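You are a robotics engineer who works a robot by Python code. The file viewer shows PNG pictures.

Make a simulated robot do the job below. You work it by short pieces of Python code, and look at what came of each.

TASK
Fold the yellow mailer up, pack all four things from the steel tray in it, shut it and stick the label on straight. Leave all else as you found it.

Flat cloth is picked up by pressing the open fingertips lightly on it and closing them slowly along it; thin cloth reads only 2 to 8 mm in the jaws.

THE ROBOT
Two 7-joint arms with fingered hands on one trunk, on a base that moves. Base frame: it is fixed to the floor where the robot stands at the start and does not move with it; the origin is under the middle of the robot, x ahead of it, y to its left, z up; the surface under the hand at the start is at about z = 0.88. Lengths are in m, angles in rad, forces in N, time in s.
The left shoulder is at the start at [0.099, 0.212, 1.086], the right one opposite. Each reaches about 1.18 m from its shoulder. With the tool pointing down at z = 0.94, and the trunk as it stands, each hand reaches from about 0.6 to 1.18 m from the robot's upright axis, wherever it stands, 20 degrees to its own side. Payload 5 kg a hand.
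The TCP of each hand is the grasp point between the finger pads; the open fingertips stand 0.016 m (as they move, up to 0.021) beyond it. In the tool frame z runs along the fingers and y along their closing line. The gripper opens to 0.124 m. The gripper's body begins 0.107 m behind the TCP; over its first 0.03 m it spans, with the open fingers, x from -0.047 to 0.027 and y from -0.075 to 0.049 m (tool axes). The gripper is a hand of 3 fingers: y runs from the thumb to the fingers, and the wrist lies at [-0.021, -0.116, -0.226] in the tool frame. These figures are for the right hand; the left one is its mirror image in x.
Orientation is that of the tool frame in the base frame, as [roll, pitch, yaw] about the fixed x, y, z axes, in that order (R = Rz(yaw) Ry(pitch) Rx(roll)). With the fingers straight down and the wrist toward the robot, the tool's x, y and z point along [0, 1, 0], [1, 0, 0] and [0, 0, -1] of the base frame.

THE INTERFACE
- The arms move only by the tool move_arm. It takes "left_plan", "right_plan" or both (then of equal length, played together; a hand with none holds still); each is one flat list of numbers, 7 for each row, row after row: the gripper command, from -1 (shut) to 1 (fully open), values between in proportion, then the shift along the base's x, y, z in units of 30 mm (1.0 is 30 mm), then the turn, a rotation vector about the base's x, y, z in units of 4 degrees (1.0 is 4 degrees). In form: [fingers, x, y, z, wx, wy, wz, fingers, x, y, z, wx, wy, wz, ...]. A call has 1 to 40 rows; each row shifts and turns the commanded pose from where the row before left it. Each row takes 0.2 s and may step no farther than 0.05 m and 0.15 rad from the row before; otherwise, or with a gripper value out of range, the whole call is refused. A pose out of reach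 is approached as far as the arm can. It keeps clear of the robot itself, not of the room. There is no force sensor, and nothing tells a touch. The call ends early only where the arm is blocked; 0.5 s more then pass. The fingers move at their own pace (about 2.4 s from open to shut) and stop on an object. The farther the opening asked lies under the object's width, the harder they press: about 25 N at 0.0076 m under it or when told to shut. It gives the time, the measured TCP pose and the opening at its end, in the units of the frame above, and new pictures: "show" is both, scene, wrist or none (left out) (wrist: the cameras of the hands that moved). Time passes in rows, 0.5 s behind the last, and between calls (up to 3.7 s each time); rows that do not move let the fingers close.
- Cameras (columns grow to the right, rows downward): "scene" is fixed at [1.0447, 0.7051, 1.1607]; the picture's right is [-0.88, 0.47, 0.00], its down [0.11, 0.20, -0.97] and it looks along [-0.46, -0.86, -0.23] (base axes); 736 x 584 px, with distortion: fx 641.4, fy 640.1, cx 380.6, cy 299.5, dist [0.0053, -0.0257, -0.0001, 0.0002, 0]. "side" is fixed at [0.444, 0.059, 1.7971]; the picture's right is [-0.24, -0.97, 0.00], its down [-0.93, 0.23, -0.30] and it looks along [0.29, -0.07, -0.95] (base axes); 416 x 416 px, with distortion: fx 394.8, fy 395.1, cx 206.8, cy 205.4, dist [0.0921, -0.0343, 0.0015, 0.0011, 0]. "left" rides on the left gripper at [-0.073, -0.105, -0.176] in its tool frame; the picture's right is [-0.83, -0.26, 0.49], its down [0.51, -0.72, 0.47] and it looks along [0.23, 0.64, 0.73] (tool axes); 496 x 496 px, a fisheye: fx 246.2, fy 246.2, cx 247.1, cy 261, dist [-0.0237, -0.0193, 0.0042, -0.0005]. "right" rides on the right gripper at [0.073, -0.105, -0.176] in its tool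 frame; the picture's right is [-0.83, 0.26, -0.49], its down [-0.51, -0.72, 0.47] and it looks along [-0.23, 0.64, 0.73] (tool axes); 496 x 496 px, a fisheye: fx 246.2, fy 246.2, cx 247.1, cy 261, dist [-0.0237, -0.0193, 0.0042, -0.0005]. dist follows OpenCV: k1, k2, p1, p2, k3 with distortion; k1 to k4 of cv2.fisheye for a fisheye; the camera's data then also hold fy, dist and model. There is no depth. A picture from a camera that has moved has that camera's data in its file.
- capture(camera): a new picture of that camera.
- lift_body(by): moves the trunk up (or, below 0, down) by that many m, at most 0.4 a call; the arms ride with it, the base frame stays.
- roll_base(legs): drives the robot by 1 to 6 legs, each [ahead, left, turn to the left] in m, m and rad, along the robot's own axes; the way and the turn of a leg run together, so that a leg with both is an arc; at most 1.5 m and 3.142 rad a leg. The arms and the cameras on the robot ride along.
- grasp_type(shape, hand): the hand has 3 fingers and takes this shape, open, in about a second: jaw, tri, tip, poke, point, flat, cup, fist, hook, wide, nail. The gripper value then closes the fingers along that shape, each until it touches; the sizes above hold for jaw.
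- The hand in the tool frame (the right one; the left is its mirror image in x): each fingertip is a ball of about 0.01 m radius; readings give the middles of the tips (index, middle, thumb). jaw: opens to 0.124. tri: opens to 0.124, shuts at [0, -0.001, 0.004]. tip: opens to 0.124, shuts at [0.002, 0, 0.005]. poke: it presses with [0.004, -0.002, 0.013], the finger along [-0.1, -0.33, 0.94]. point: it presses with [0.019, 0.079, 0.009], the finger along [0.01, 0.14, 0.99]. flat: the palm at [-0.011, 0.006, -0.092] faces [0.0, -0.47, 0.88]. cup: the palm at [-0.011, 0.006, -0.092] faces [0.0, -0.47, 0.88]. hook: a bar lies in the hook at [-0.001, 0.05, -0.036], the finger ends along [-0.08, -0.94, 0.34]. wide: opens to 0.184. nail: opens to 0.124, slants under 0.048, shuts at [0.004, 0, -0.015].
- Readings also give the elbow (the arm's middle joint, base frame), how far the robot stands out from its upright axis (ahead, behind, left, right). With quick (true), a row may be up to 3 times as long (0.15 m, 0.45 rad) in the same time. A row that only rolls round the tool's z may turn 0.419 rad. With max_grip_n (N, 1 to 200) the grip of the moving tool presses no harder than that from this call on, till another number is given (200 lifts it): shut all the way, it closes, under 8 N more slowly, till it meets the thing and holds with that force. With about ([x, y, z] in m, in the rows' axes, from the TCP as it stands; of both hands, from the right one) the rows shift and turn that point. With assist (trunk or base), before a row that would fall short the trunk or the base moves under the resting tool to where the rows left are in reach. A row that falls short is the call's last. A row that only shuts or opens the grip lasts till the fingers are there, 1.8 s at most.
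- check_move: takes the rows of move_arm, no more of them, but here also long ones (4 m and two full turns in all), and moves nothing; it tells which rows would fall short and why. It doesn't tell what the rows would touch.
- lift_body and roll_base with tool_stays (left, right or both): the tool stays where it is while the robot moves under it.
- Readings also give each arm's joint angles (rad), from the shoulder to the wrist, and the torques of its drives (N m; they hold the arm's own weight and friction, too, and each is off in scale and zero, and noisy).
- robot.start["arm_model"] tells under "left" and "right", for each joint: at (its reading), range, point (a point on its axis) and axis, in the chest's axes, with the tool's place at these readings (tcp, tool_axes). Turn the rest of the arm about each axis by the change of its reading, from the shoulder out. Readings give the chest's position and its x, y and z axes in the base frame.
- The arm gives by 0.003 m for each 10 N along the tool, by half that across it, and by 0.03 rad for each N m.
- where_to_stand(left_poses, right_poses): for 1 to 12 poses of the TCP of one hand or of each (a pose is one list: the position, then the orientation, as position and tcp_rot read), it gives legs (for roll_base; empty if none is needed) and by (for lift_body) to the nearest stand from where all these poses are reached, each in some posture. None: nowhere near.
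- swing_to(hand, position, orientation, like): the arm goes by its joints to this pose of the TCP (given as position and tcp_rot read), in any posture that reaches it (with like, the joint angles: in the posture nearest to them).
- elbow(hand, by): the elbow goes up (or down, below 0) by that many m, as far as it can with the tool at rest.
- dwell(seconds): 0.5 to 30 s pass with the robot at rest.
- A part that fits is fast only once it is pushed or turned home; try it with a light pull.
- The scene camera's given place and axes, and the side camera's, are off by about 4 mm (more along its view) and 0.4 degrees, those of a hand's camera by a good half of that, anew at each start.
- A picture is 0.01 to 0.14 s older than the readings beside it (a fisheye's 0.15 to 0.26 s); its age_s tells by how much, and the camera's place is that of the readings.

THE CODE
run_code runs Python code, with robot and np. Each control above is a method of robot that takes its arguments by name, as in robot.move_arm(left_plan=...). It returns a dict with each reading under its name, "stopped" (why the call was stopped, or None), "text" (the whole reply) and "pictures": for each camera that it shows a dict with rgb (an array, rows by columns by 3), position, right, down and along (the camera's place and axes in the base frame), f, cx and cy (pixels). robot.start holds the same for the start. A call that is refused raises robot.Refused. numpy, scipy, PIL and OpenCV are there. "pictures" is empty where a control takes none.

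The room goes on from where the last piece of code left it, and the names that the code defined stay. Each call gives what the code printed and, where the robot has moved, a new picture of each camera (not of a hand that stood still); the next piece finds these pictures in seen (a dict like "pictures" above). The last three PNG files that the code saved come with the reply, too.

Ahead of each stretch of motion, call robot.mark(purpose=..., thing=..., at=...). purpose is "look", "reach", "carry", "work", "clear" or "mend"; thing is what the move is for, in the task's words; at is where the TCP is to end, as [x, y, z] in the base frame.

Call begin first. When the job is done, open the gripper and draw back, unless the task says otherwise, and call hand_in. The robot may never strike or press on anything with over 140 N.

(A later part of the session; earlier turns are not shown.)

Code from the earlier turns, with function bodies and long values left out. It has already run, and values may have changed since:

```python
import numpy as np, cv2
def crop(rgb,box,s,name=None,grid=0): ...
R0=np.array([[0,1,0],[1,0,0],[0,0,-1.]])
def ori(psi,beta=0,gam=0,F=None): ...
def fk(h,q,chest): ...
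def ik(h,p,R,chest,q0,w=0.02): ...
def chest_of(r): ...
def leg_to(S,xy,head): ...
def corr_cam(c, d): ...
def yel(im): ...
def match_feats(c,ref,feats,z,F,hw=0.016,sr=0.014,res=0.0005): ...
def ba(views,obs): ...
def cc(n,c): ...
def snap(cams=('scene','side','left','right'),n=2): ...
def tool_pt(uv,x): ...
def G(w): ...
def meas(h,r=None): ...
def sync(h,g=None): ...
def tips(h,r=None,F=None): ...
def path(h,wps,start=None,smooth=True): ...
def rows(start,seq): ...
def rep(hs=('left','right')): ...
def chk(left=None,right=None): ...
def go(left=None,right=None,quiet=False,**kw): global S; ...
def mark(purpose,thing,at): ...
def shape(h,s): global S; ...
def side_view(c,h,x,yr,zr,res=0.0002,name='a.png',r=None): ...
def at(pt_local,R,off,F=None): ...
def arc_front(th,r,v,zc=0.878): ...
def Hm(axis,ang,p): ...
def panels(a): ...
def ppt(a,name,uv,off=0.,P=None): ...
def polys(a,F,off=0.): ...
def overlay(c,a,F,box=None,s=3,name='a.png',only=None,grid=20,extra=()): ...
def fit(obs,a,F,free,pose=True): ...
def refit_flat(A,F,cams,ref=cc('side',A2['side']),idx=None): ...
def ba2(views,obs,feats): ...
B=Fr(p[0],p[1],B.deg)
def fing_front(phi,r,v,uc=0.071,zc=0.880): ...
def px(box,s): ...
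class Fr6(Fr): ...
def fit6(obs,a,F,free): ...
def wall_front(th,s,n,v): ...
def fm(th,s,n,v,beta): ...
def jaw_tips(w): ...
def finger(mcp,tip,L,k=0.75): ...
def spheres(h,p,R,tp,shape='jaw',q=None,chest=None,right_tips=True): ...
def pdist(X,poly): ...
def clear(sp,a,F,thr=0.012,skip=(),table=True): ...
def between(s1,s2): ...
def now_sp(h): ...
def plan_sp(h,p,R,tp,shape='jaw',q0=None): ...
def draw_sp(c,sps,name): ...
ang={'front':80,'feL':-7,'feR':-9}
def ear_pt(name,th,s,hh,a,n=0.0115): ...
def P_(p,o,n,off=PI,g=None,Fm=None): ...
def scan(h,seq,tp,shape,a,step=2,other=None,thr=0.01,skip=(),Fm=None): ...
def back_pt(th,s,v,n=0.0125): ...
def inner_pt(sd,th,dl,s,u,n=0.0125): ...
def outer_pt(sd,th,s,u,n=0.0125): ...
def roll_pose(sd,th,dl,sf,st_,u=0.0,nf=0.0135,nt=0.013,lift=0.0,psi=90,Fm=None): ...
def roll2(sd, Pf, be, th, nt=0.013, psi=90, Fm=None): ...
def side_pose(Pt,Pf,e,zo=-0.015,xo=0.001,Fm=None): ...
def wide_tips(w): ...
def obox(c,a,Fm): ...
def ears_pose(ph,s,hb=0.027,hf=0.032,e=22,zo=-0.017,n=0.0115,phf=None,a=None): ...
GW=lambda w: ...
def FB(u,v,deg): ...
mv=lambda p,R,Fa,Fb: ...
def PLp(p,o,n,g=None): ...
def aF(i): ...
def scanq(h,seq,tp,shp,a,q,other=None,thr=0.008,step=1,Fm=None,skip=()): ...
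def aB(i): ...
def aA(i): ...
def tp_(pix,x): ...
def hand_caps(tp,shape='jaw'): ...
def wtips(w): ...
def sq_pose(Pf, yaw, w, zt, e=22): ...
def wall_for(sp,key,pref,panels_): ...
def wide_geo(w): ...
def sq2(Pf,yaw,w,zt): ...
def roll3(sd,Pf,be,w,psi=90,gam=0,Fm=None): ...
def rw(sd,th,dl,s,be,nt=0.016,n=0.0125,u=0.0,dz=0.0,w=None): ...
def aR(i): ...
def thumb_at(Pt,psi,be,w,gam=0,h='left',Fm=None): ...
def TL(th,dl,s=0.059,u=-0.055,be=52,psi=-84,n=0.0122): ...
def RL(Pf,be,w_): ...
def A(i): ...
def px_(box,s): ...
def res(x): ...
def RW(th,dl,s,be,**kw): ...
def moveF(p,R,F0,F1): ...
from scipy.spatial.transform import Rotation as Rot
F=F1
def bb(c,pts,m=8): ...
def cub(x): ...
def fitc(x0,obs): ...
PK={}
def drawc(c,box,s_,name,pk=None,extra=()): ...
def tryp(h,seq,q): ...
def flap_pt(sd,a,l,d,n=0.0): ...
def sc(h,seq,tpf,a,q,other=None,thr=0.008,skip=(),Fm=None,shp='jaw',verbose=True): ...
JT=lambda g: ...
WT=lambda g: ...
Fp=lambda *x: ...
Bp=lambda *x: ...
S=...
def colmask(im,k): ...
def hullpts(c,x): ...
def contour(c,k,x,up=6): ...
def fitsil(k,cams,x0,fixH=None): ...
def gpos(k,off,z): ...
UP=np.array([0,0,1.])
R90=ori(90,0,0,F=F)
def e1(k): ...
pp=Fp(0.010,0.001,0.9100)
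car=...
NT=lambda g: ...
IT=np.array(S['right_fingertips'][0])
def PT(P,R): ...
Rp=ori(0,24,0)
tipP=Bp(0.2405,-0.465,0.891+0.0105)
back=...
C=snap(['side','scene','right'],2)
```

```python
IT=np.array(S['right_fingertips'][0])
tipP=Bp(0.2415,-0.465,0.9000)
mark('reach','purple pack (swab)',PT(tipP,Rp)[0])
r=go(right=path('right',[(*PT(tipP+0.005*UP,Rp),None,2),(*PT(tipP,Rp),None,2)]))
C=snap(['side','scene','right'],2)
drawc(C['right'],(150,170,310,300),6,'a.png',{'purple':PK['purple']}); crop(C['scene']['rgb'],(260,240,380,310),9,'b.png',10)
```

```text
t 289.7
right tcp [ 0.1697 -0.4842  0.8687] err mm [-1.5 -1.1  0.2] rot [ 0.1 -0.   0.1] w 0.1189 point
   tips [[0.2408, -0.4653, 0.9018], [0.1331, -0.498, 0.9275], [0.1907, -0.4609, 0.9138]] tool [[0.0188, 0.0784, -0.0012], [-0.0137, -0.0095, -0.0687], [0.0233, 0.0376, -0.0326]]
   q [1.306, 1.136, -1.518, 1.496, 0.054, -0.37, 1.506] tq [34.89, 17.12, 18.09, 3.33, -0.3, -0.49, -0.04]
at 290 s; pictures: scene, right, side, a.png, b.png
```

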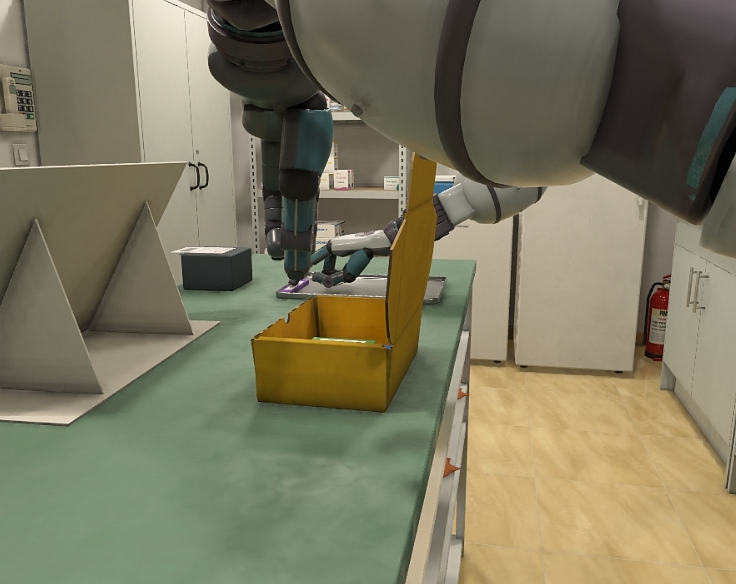

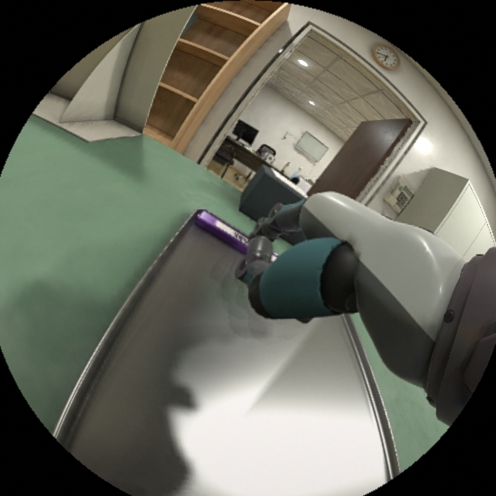

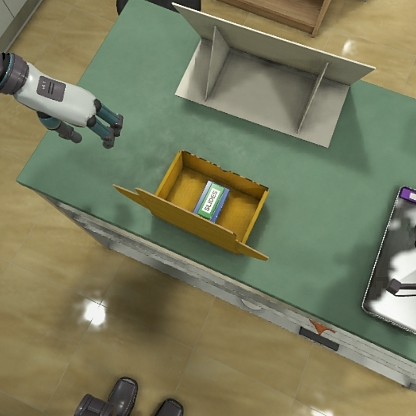

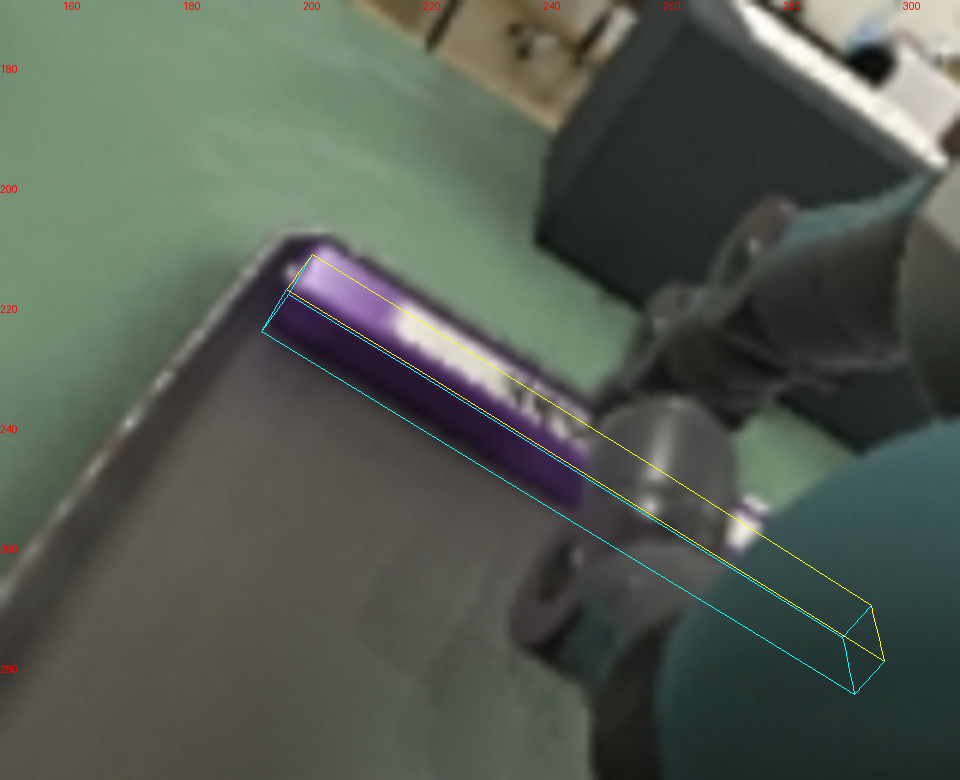

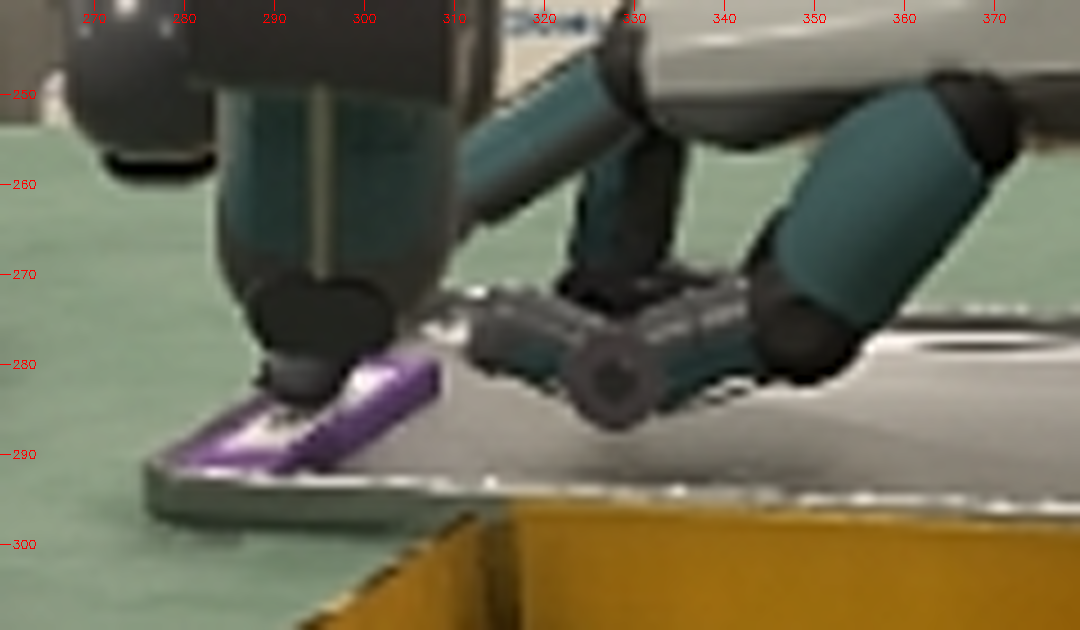

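```python
t1=Bp(0.241,-0.465,0.8988); t2=Bp(0.186,-0.472,0.8988)
mark('work','purple pack (swab)',PT(t2,Rp)[0])
r=go(right=path('right',[(*PT(t1,Rp),None,1),(*PT(t2,Rp),None,6)]))
C=snap(['side','scene','right'],2)
drawc(C['right'],(130,150,330,350),5,'a.png',{'purple':PK['purple']}); crop(C['scene']['rgb'],(260,240,400,310),9,'b.png',10)
```

```text
t 291.7
right tcp [ 0.1137 -0.4905  0.8689] err mm [-2.  -0.4  1.6] rot [ 0.1 -0.3  0.2] w 0.1189 point
   tips [[0.1836, -0.4712, 0.9002], [0.0769, -0.5044, 0.9276], [0.1345, -0.4672, 0.9141]] tool [[0.0191, 0.0766, 0.0003], [-0.0137, -0.0095, -0.0687], [0.0233, 0.0376, -0.0326]]
   q [1.194, 1.236, -1.438, 1.632, -0.052, -0.403, 1.583] tq [27.61, 20.72, 17.05, 3.27, -0.47, -0.7, -0.01]
at 292 s; pictures: scene, right, side, a.png, b.png
```

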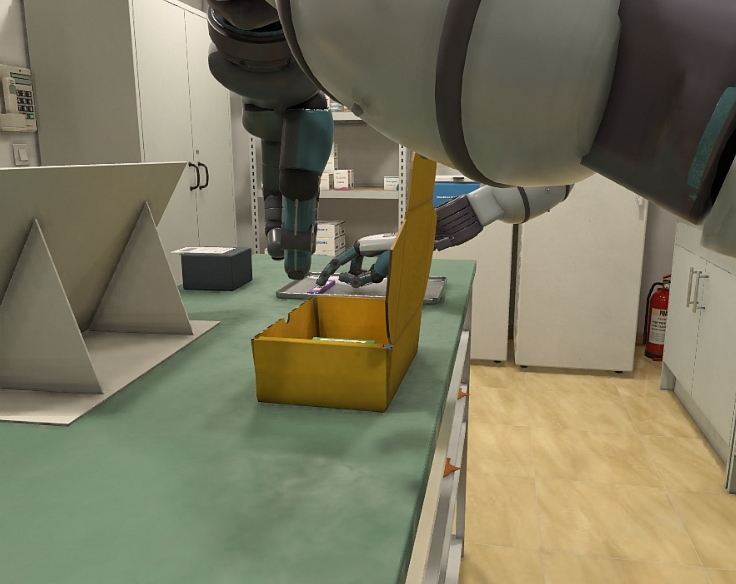

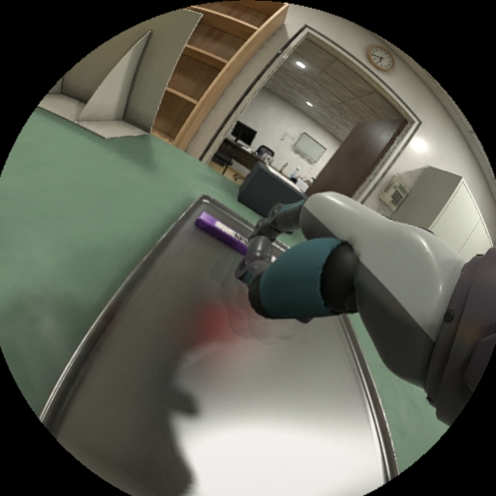

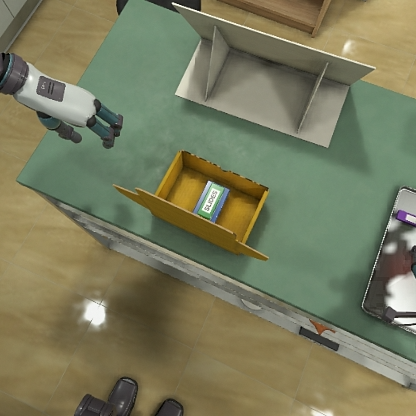

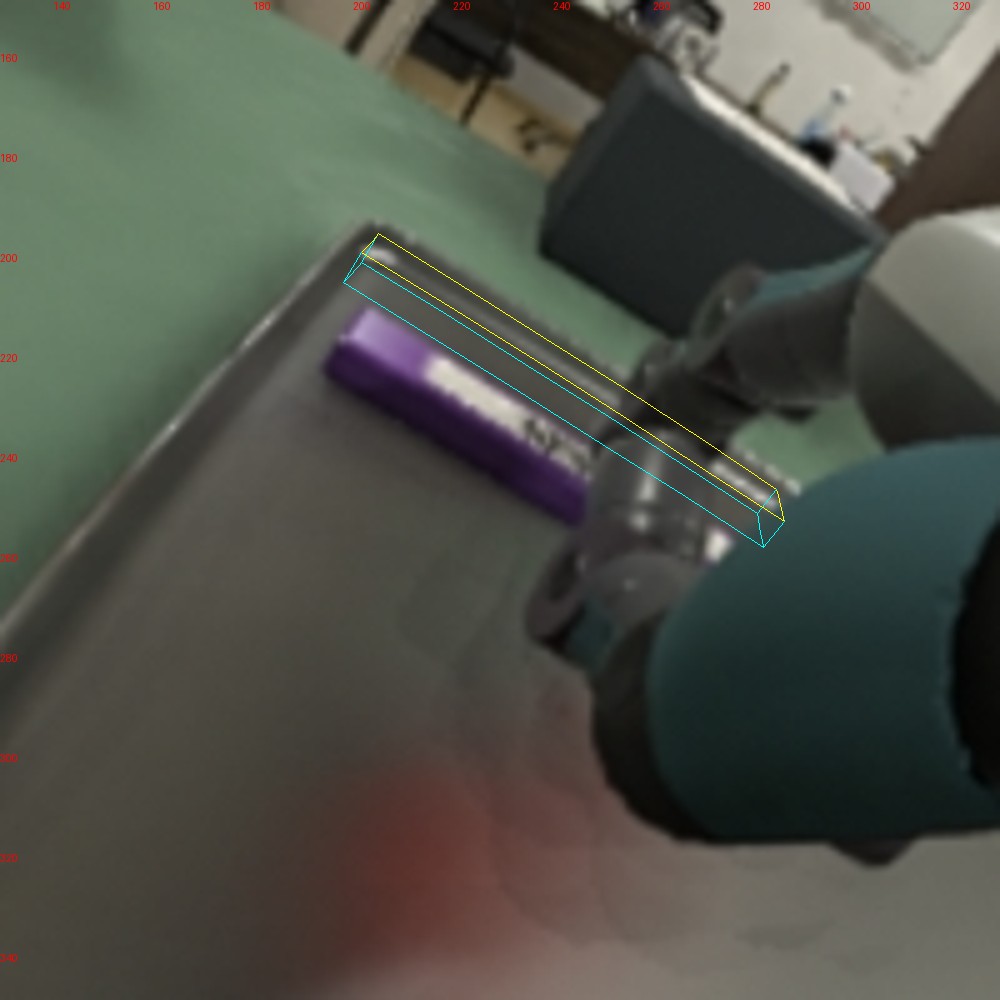

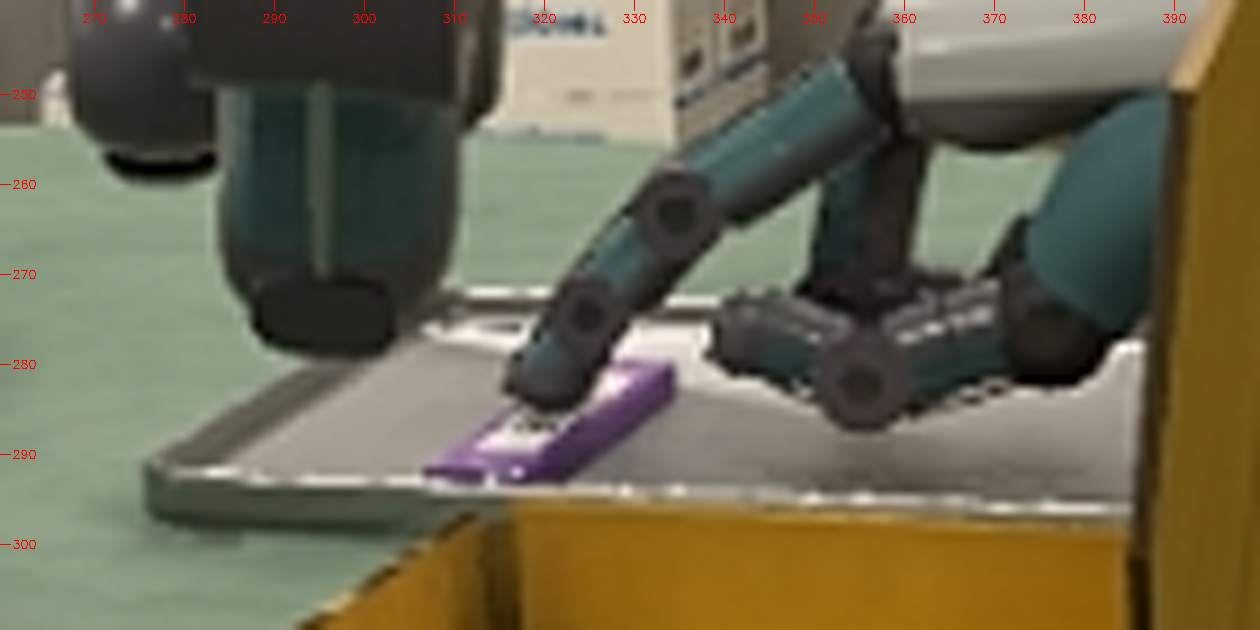

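```python
PK['purple']=np.array([0.1852,-0.4708,0,0.1265,0.0205,0.009])
Rg=ori(0,0,0); pg=gpos('purple',0,0.945)-Rg@np.array([0.0035,0,0])
mark('reach','purple pack (swab)',pg-0.067*UP)
r=go(right=path('right',[(*PT(t2+0.02*UP,ori(0,22,0)),None,2),(pg,Rg,None,5)]),quiet=True)
shape('right','nail')
C=snap(['side','scene','right'],2); T3=C
x=fitsil('purple',[C['right']],PK['purple'],fixH=0.009)
drawc(C['right'],(130,200,330,400),5,'a.png',{'purple':PK['purple']}); drawc(C['scene'],(260,240,400,310),9,'b.png',{'purple':PK['purple']}); rep(('right',))
```

```text
purple [ 0.1849 -0.4607 -0.5214  0.1017  0.0206  0.009 ] rms 1.49 [185]
right tcp [ 0.1856 -0.4756  0.9444] err mm [ 0.4 -1.3 -0.6] rot [ 0.1 -0.1  0.2] w 0.1123 nail
   tips [[0.2567, -0.4753, 0.9418], [0.1798, -0.4886, 1.002], [0.1197, -0.4739, 0.9405]] tool [[0.0001, 0.0711, 0.0027], [-0.0129, -0.0057, -0.0576], [0.0019, -0.0659, 0.0038]]
   q [1.77, 1.042, -1.84, 1.379, 1.253, -0.653, 0.562] tq [41.18, 4.02, 20.01, 0.03, -0.48, 0.47, -0.08]
at 295 s; pictures: scene, right, side, a.png, b.png
```

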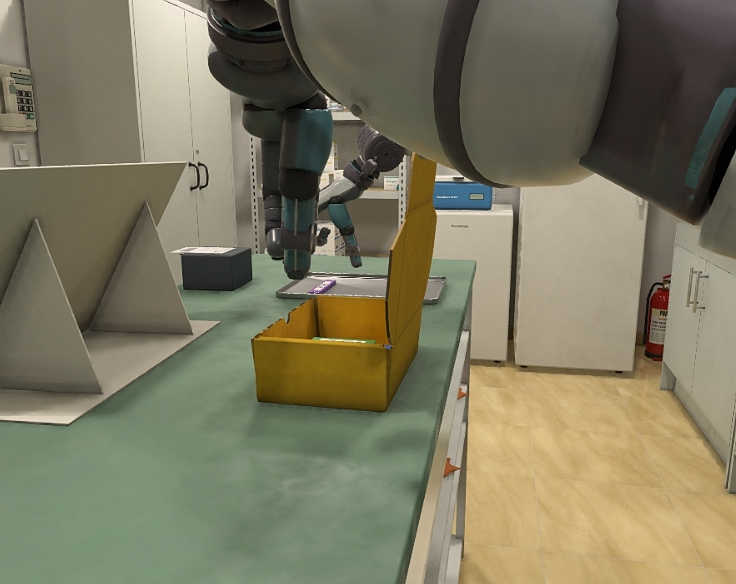

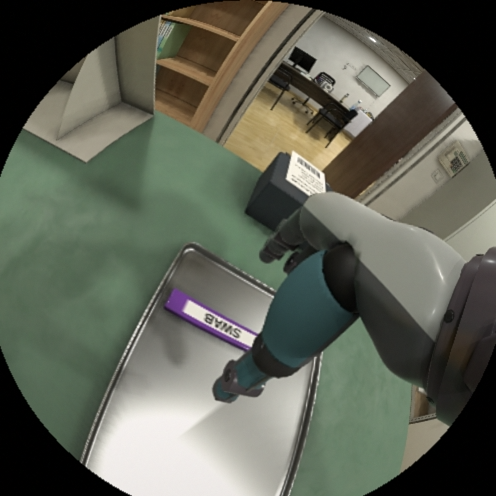

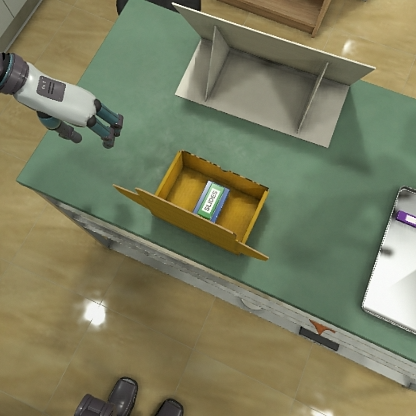

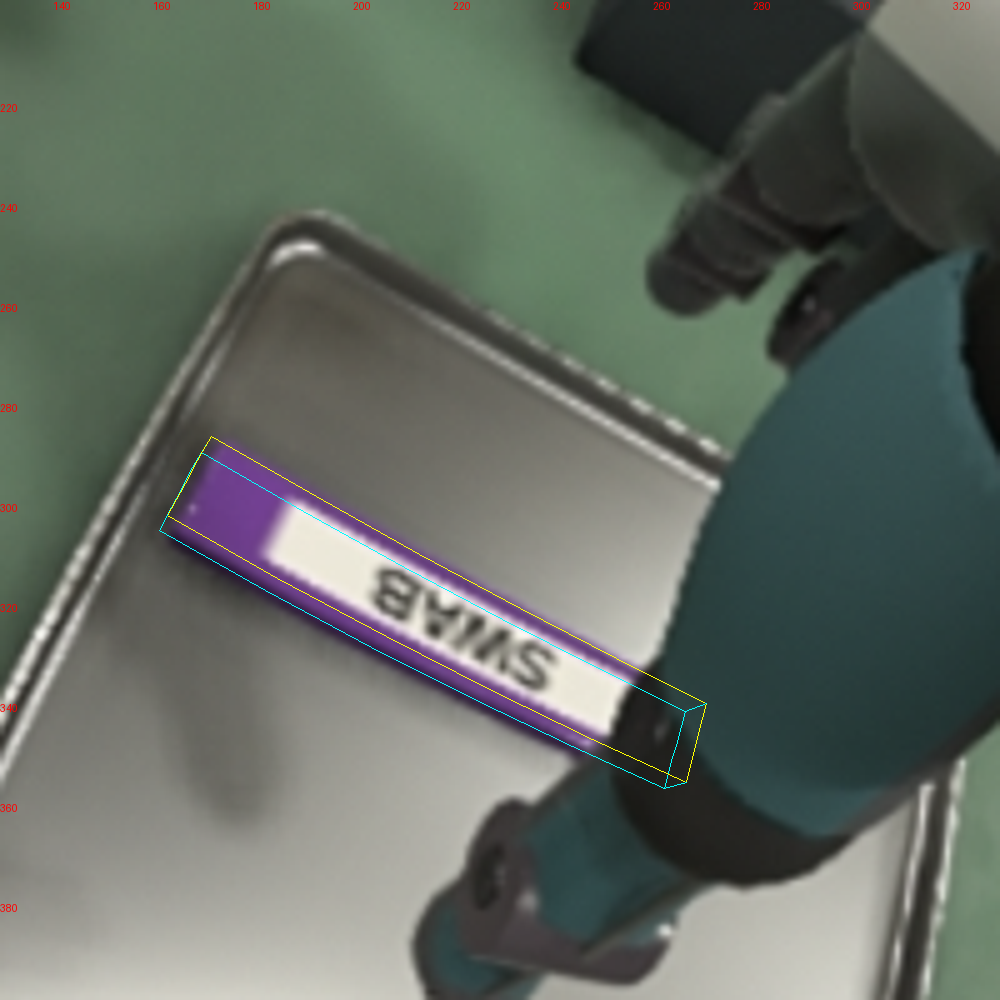

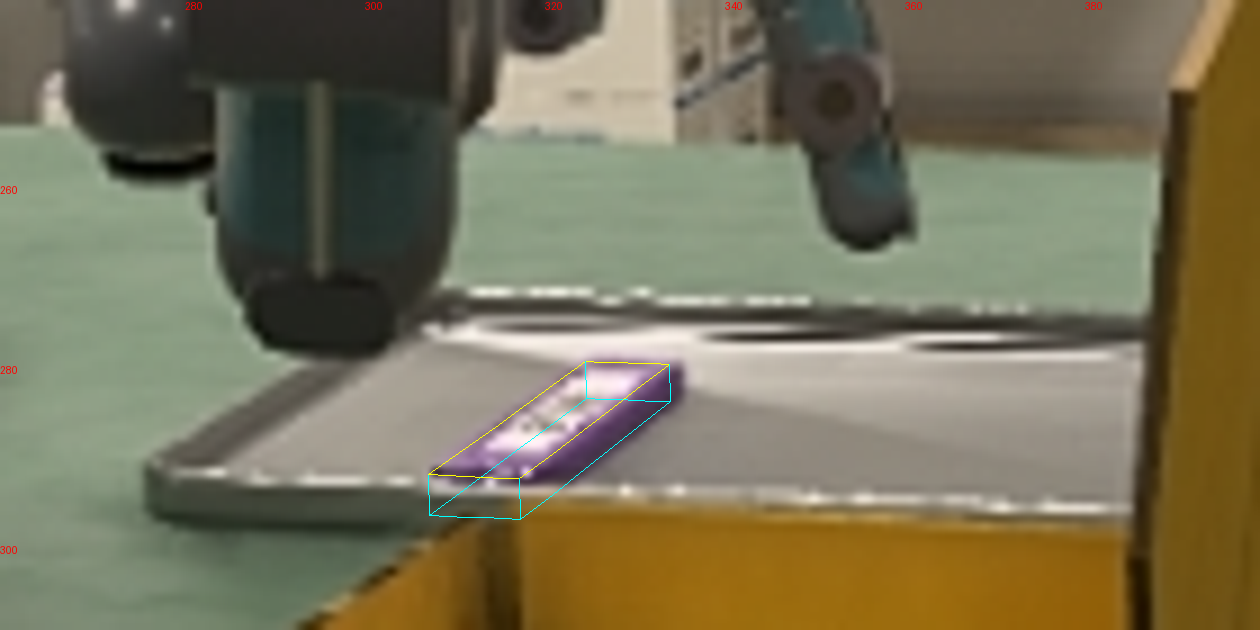

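```python
PK['purple'][:3]=[0.1845,-0.4722,-0.4]
Rg=ori(-0.4,0,0); pg=gpos('purple',0,0.8778)-Rg@np.array([0.0036,-0.0006,0])
mark('reach','purple pack (swab)',pg)
g_=G(0.032)
sq=path('right',[(pg+0.03*UP,Rg,None,7),(pg+0.008*UP,Rg,None,3),(pg,Rg,None,2)]); sq=[(p,R,g_) for p,R,_ in sq]
r=go(right=sq,max_grip_n=15)
if abs(S['right_grip_width']-0.032)<0.005 and S['right_position'][2]<0.8825:
    r=go(right=[(pg,Rg,-1)]*5,max_grip_n=5)
    mark('carry','purple pack (swab)',Fp(0.0,0,0.917))
    r=go(right=[(pg+0.008*i*UP,Rg,-1) for i in range(1,5)])
C=snap(['right','scene'],1)
crop(C['right']['rgb'],(150,220,310,380),6,'a.png',10); crop(C['scene']['rgb'],(280,230,370,310),9,'b.png',10)
```

```text
t 298.1
right tcp [ 0.1859 -0.4757  0.879 ] err mm [0.8 0.1 1.2] rot [-0.  -0.2  0.1] w 0.0326 nail
   tips [[0.2123, -0.4718, 0.8939], [0.1814, -0.4887, 0.9359], [0.1588, -0.4727, 0.8961]] tool [[0.0041, 0.0264, -0.0148], [-0.013, -0.0042, -0.0569], [0.0029, -0.0271, -0.0172]]
   q [1.679, 0.998, -1.855, 1.311, 1.204, -0.559, 0.609] tq [40.48, 6.12, 18.66, 0.28, -0.25, 0.03, -0.06]
t 299.9
right tcp [ 0.1847 -0.4772  0.8792] err mm [-0.4 -1.4  1.4] rot [-0.  -0.1  0.1] w 0.0202 nail
   tips [[0.2035, -0.4719, 0.8945], [0.1804, -0.4898, 0.9475], [0.1628, -0.4737, 0.8968]] tool [[0.0054, 0.0188, -0.0153], [-0.0126, -0.0041, -0.0683], [0.0034, -0.0219, -0.0176]]
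   q [1.679, 0.998, -1.855, 1.311, 1.206, -0.559, 0.609] tq [41.91, 5.13, 18.19, 0.03, -0.27, 0.19, -0.11]
t 301.1
right tcp [ 0.1858 -0.4764  0.9114] err mm [ 0.7 -0.6  1.6] rot [-0.  -0.2  0.1] w 0.02 nail
   tips [[0.2046, -0.4711, 0.9268], [0.1816, -0.4903, 0.9804], [0.1639, -0.4729, 0.9289]] tool [[0.0054, 0.0188, -0.0153], [-0.0139, -0.0039, -0.069], [0.0034, -0.0219, -0.0176]]
   q [1.74, 1.021, -1.868, 1.351, 1.223, -0.6, 0.6] tq [43.12, 4.69, 19.84, 0.38, -0.3, 0.32, -0.12]
at 301 s; pictures: scene, right, side, a.png, b.png
```

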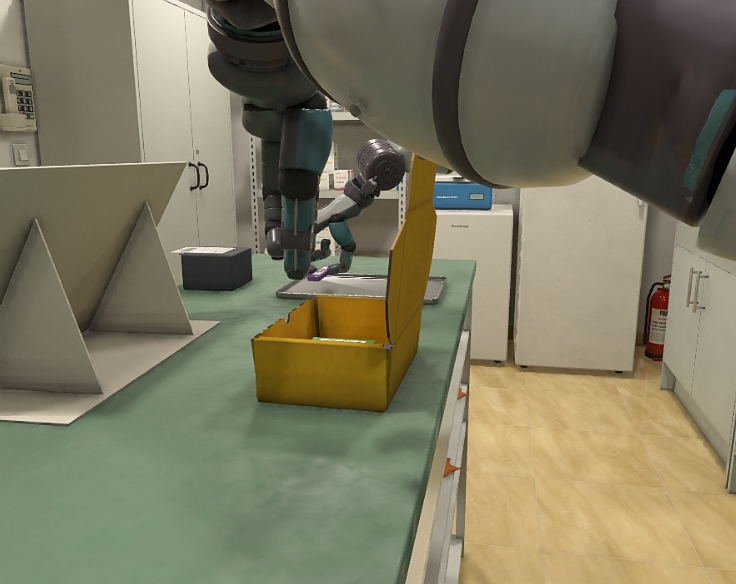

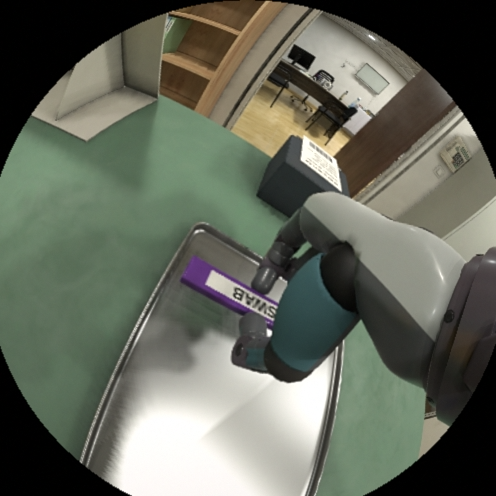

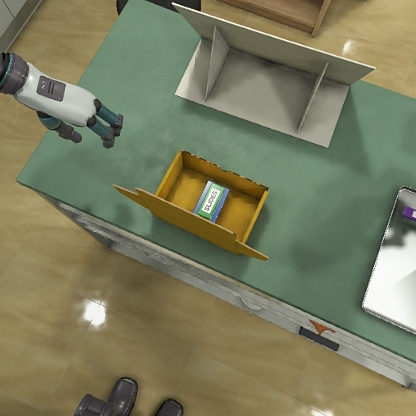

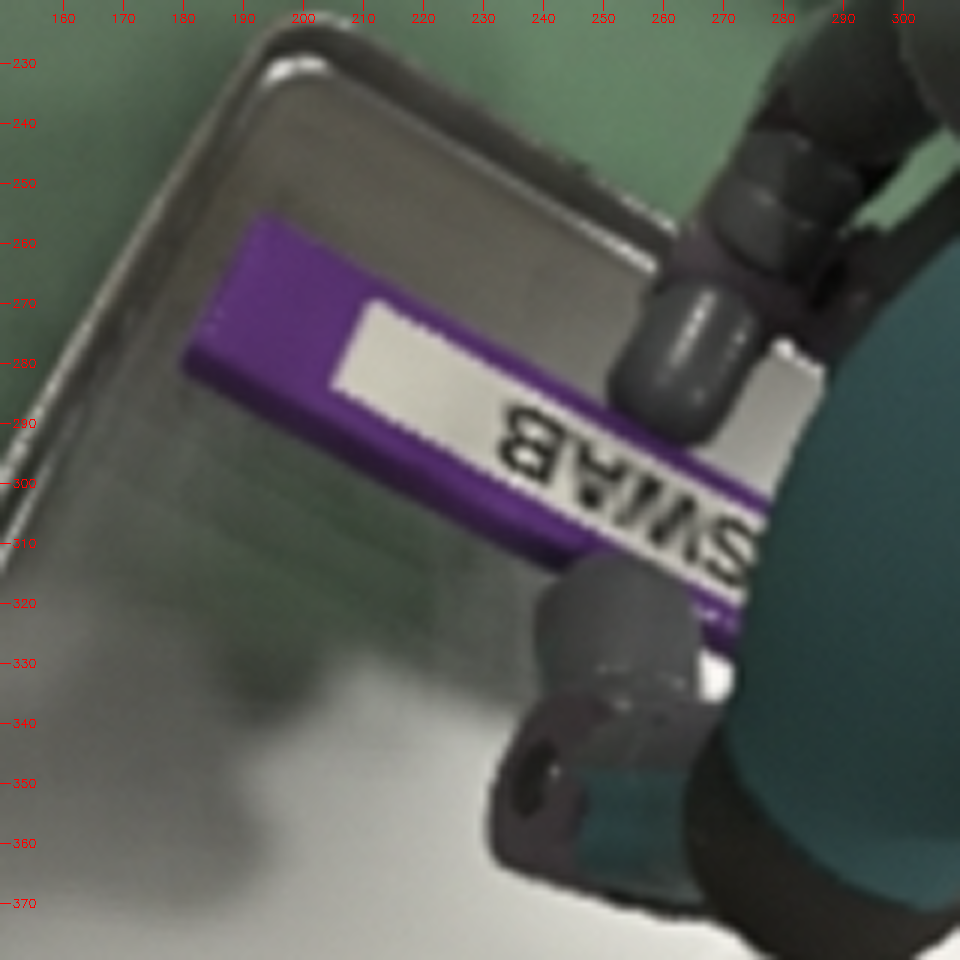

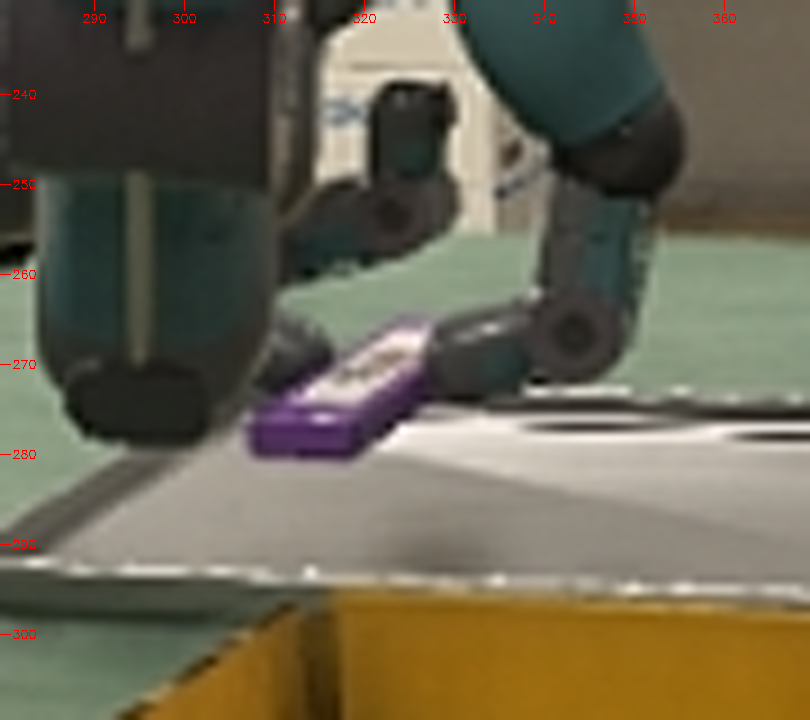

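```python
R100=ori(99,0,0,F=F)
pp=Fp(-0.007,0.0,0.9160)-R100@np.array([0.0045,-0.0012,0])
car=path('right',[(Bp(0.178,-0.46,0.945),ori(5,0,0),None,3),(Bp(0.14,-0.36,0.99),ori(38,0,0),None,5),(Fp(0.06,-0.19,1.0),ori(74,0,1,F=F),None,6),(Fp(0.014,-0.03,0.985),ori(96,0,1,F=F),None,6),(pp+0.032*UP+F.R@np.array([0.003,0,0]),R100,None,3),(pp+0.010*UP,R100,None,2),(pp,R100,None,2)])
sc('right',car,NT,ang,np.array(S['right_joint angles']),now_sp('left'),thr=0.012,skip=('base',))
mark('carry','purple pack (swab)',pp)
r=go(right=car)
C=snap(['side','left','right'],1)
overlay(C['right'],ang,F,(60,120,400,440),3,'a.png'); overlay(C['left'],ang,F,(220,160,360,310),6,'b.png')
```

```text
end q [ 1.63  0.6  -1.68  1.57  1.92 -0.9  -0.96] elbow [-0.22 -0.45  1.25]
t 307.0
right tcp [0.0161 0.0015 0.9165] err mm [-1.2 -0.4  0.5] rot [ 0.3  0.  -0.3] w 0.0202 nail
   tips [[0.0079, 0.0192, 0.9319], [0.0305, -0.0007, 0.9855], [0.016, -0.0208, 0.934]] tool [[0.0054, 0.0188, -0.0153], [-0.0139, -0.0039, -0.069], [0.0034, -0.0219, -0.0176]]
   q [1.625, 0.604, -1.679, 1.56, 1.93, -0.899, -0.969] tq [45.23, 2.32, 19.45, 4.08, 0.32, -0.26, 0.02]
at 307 s; pictures: scene, right, side, a.png, b.png
```

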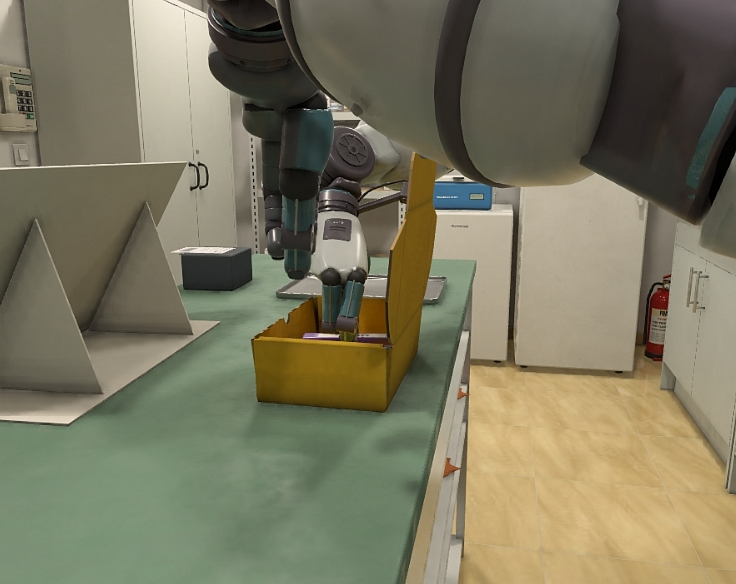

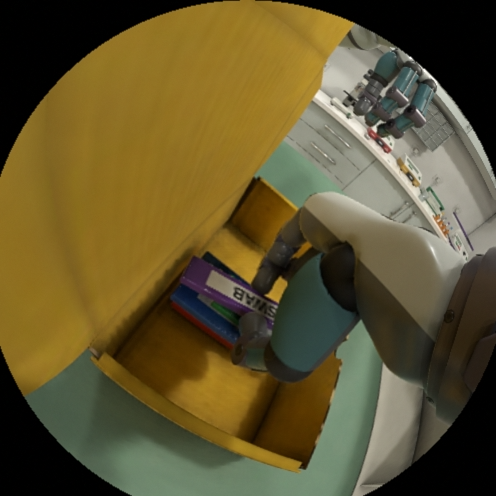

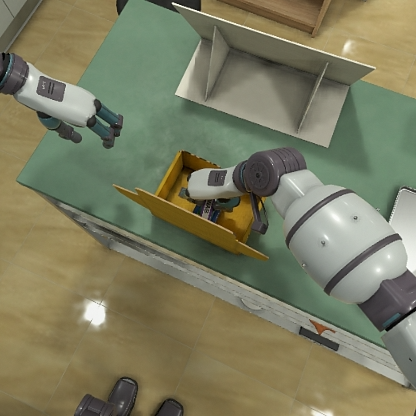

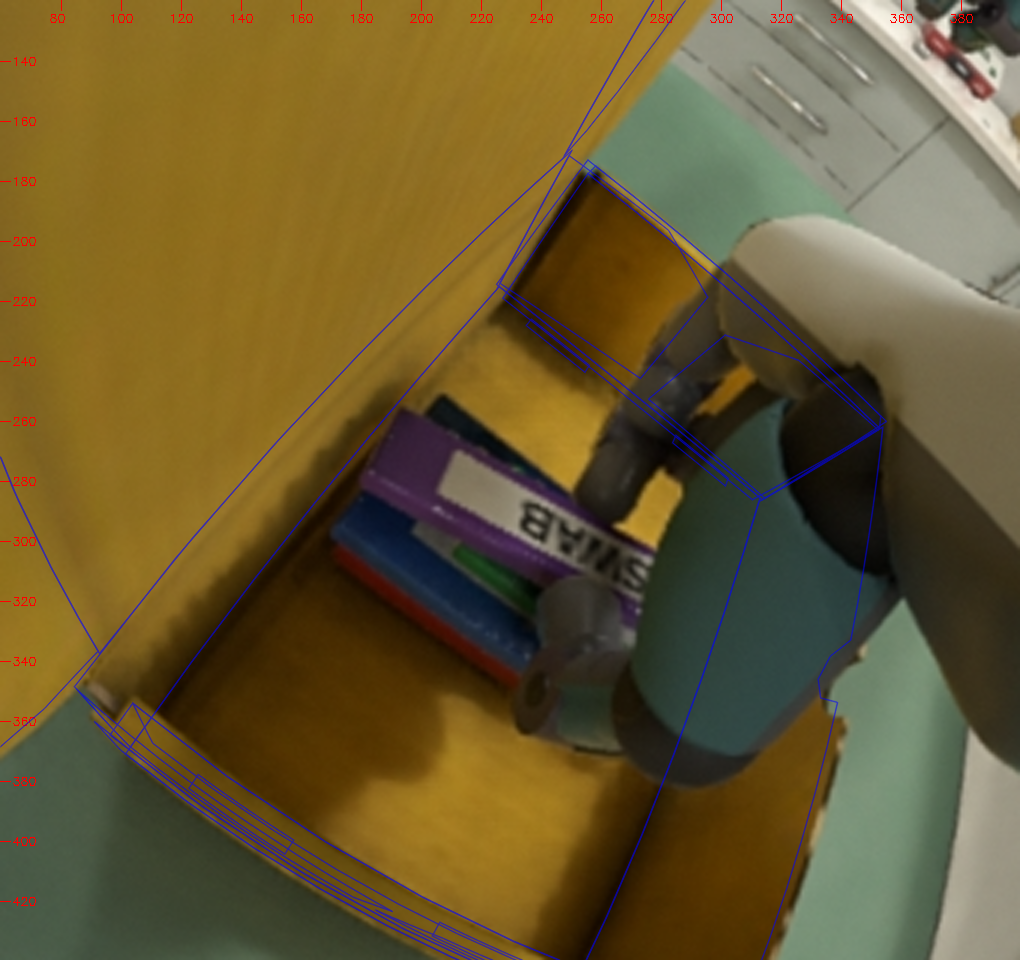

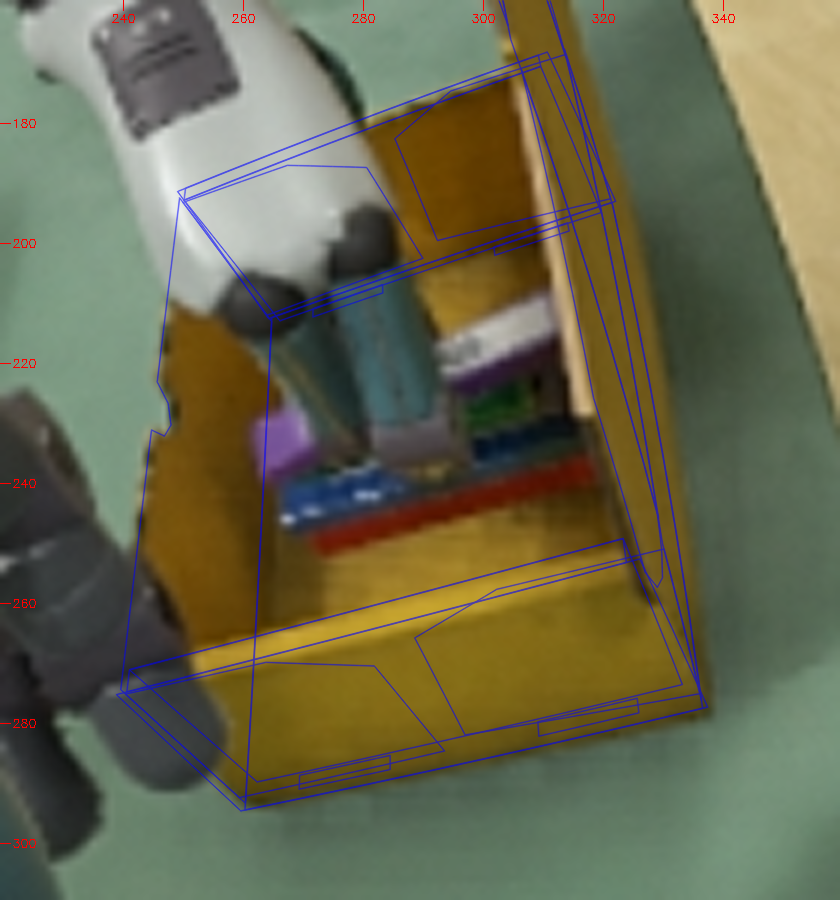

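```python
qL=np.array(S['left_joint angles']); qR=np.array(S['right_joint angles']); ch=chest_of(S)
ang.update(back=84,lid=0,dL=0,dR=0,tuck=0,front=89)
def lidang(al,dl=0,tk=0,back=84): return {**ang,'back':back,'lid':180-back-al,'dL':dl,'dR':dl,'tuck':tk}
def pinch_pose(sd,al,de,l=0.105,d=0.040,lag=0,Fm=None,back=84):
    Fm=Fm or F; sg=1 if sd=='L' else -1; a=lidang(al,de,back=back)
    Rl=Rot.from_euler('z',Fm.deg,degrees=True).as_matrix()@Rot.from_euler('y',90-al,degrees=True).as_matrix()@Rot.from_euler('z',-sg*de,degrees=True).as_matrix()@Rot.from_euler('x',sg*lag,degrees=True).as_matrix()@R0
    P=Fm(flap_pt(sd,a,l,d)); return P-Rl@np.array([0,0,0.004]),Rl
def shifted(ch,du): return ch[0]+B.R@np.array([du,0,0]),ch[1]
for du in (0,0.12):
  for h,sd,q in(('right','R',qR),('left','L',qL)):
    c2=shifted(ch,du); print('--',h,du)
    for al,de,lag in [(96,0,0),(96,45,0),(96,95,0),(75,95,0),(60,95,0),(50,95,0),(42,95,0),(42,95,15)]:
        p,R=pinch_pose(sd,al,de,lag=lag); q,e,a,m,pts=ik(h,p,R,c2,q); print(al,de,lag,F.inv(p).round(3),'z',(F.R.T@R[:,2]).round(2),'e',round(e,4),round(a,1),'m',round(m,2),q.round(2),'elbow',F.inv(pts[3]).round(2))
```

```text
-- right 0
96 0 0 [-0.093 -0.143  1.064] z [ 0.1  -0.   -0.99] e 0.0001 0.0 m 0.13 [ 1.36  0.96 -1.21  2.39  0.62 -1.56  1.31] elbow [-0.35 -0.59  1.21]
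96 45 0 [-0.065 -0.131  1.067] z [ 0.1  -0.   -0.99] e 0.0 0.0 m 0.31 [ 1.39  1.04 -1.18  2.21  1.07 -1.05  0.38] elbow [-0.38 -0.61  1.23]
96 95 0 [-0.054 -0.1    1.069] z [ 0.1  -0.   -0.99] e 0.0 0.0 m 0.59 [ 1.37  0.85 -1.06  1.92  1.66 -1.25 -0.73] elbow [-0.32 -0.55  1.2 ]
75 95 0 [-0.015 -0.1    1.051] z [-0.26 -0.   -0.97] e 0.0 0.0 m 0.52 [ 1.41  0.69 -1.08  1.55  1.89 -1.49 -0.77] elbow [-0.27 -0.49  1.19]
60 95 0 [ 0.007 -0.1    1.031] z [-0.5  -0.   -0.87] e 0.0 0.0 m 0.35 [ 1.42  0.56 -1.11  1.25  2.01 -1.66 -0.79] elbow [-0.23 -0.44  1.18]
50 95 0 [ 0.019 -0.1    1.014] z [-0.64  0.   -0.77] e 0.0 0.0 m 0.3 [ 1.52  0.49 -1.33  1.03  2.22 -1.7  -0.86] elbow [-0.21 -0.4   1.21]
42 95 0 [ 0.026 -0.1    0.999] z [-0.74  0.   -0.67] e 0.0 0.0 m 0.26 [ 1.61  0.41 -1.62  0.83  2.48 -1.75 -0.95] elbow [-0.19 -0.37  1.24]
42 95 15 [ 0.025 -0.1    1.   ] z [-0.55  0.02 -0.84] e 0.0 0.0 m 0.49 [ 1.65  0.54 -1.6   1.1   2.37 -1.5  -0.99] elbow [-0.21 -0.43  1.26]
-- left 0
96 0 0 [-0.093  0.143  1.064] z [ 0.1  -0.   -0.99] e 0.0001 0.0 m 0.14 [ 0.95  0.76 -0.72  2.37  0.5  -1.73  0.99] elbow [-0.39  0.52  1.07]
96 45 0 [-0.065  0.131  1.067] z [ 0.1  -0.   -0.99] e 0.0 0.0 m 0.32 [ 0.97  0.82 -0.64  2.19  1.01 -1.34  0.16] elbow [-0.4   0.55  1.1 ]
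96 95 0 [-0.054  0.1    1.069] z [ 0.1  -0.   -0.99] e 0.0 0.0 m 0.46 [ 1.1   0.65 -0.66  1.9   1.48 -1.55 -0.75] elbow [-0.33  0.49  1.1 ]
75 95 0 [-0.015  0.1    1.051] z [-0.26 -0.   -0.97] e 0.0 0.0 m 0.33 [ 1.25  0.57 -0.81  1.53  1.72 -1.67 -0.75] elbow [-0.28  0.45  1.13]
60 95 0 [0.007 0.1   1.031] z [-0.5  -0.   -0.87] e 0.0 0.0 m 0.31 [ 1.41  0.52 -1.07  1.22  1.98 -1.7  -0.8 ] elbow [-0.24  0.42  1.18]
50 95 0 [0.019 0.1   1.014] z [-0.64  0.   -0.77] e 0.0 0.0 m 0.29 [ 1.53  0.46 -1.35  1.    2.23 -1.72 -0.88] elbow [-0.21  0.39  1.21]
42 95 0 [0.026 0.1   0.999] z [-0.74  0.   -0.67] e 0.0 0.0 m 0.24 [ 1.63  0.37 -1.67  0.78  2.51 -1.77 -0.98] elbow [-0.19  0.35  1.24]
42 95 15 [0.025 0.1   1.   ] z [-0.55 -0.02 -0.84] e 0.0 0.0 m 0.46 [ 1.67  0.51 -1.65  1.07  2.4  -1.51 -1.02] elbow [-0.21  0.42  1.26]
-- right 0.12
96 0 0 [-0.093 -0.143  1.064] z [ 0.1  -0.   -0.99] e 0.0444 5.7 m 0.0 [ 1.42  0.97 -1.29  2.51  0.71 -1.67  1.42] elbow [-0.23 -0.59  1.23]
96 45 0 [-0.065 -0.131  1.067] z [ 0.1  -0.   -0.99] e 0.0001 0.0 m 0.01 [ 1.43  1.19 -1.29  2.5   0.95 -1.05  0.6 ] elbow [-0.31 -0.64  1.26]
96 95 0 [-0.054 -0.1    1.069] z [ 0.1  -0.   -0.99] e 0.0 0.0 m 0.27 [ 1.41  1.02 -1.18  2.24  1.63 -1.12 -0.55] elbow [-0.25 -0.6   1.24]
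75 95 0 [-0.015 -0.1    1.051] z [-0.26 -0.   -0.97] e 0.0 0.0 m 0.6 [ 1.4   0.88 -1.18  1.91  1.93 -1.32 -0.63] elbow [-0.2  -0.56  1.21]
60 95 0 [ 0.007 -0.1    1.031] z [-0.5  -0.   -0.87] e 0.0 0.0 m 0.54 [ 1.39  0.77 -1.2   1.67  2.08 -1.46 -0.65] elbow [-0.17 -0.52  1.19]
50 95 0 [ 0.019 -0.1    1.014] z [-0.64  0.   -0.77] e 0.0 0.0 m 0.44 [ 1.37  0.7  -1.22  1.51  2.17 -1.56 -0.65] elbow [-0.16 -0.49  1.17]
42 95 0 [ 0.026 -0.1    0.999] z [-0.74  0.   -0.67] e 0.0 0.0 m 0.36 [ 1.35  0.64 -1.24  1.38  2.23 -1.65 -0.65] elbow [-0.15 -0.47  1.16]
42 95 15 [ 0.025 -0.1    1.   ] z [-0.55  0.02 -0.84] e 0.0 0.0 m 0.52 [ 1.35  0.73 -1.21  1.56  2.1  -1.49 -0.7 ] elbow [-0.17 -0.5   1.17]
-- left 0.12
96 0 0 [-0.093  0.143  1.064] z [ 0.1  -0.   -0.99] e 0.0414 5.3 m 0.0 [ 1.2   0.93 -1.06  2.51  0.67 -1.72  1.29] elbow [-0.26  0.57  1.17]
96 45 0 [-0.065  0.131  1.067] z [ 0.1  -0.   -0.99] e 0.0001 0.0 m 0.03 [ 1.19  1.13 -1.02  2.48  0.98 -1.13  0.49] elbow [-0.33  0.63  1.22]
96 95 0 [-0.054  0.1    1.069] z [ 0.1  -0.   -0.99] e 0.0 0.0 m 0.29 [ 1.23  0.95 -0.96  2.22  1.6  -1.25 -0.58] elbow [-0.26  0.58  1.18]
75 95 0 [-0.015  0.1    1.051] z [-0.26 -0.   -0.97] e 0.0 0.0 m 0.56 [ 1.26  0.8  -0.99  1.9   1.85 -1.45 -0.61] elbow [-0.21  0.53  1.16]
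60 95 0 [0.007 0.1   1.031] z [-0.5  -0.   -0.87] e 0.0 0.0 m 0.42 [ 1.27  0.7  -1.02  1.65  1.98 -1.58 -0.61] elbow [-0.19  0.5   1.15]
50 95 0 [0.019 0.1   1.014] z [-0.64  0.   -0.77] e 0.0 0.0 m 0.35 [ 1.28  0.64 -1.07  1.49  2.08 -1.66 -0.62] elbow [-0.17  0.47  1.14]
42 95 0 [0.026 0.1   0.999] z [-0.74  0.   -0.67] e 0.0 0.0 m 0.33 [ 1.34  0.61 -1.21  1.36  2.21 -1.68 -0.65] elbow [-0.15  0.46  1.15]
42 95 15 [0.025 0.1   1.   ] z [-0.55 -0.02 -0.84] e 0.0 0.0 m 0.49 [ 1.34  0.7  -1.18  1.54  2.08 -1.52 -0.71] elbow [-0.17  0.49  1.17]
at 307 s; pictures: none, as the robot has not moved
```

```python
mark('clear','purple pack (swab)',Fp(0.02,-0.06,1.03))
r=go(right=[(pp,R100,G(0.036))]*2+path('right',[(pp+0.04*UP+F.R@np.array([0.004,0,0]),R100,G(0.04),2),(Fp(0.02,-0.06,1.03),ori(92,0,0,F=F),G(0.08),4)],start=(pp,R100,G(0.036))),quiet=True,max_grip_n=15)
shape('right','jaw')
C=snap(['scene','side','left','right'],2)
overlay(C['scene'],ang,F,(235,135,455,425),4,'a.png'); overlay(C['side'],ang,F,(100,140,285,275),6,'b.png'); overlay(C['right'],ang,F,(10,60,330,420),3,'c.png')
```

```text
at 311 s; pictures: scene, right, side, a.png, b.png, c.png
```

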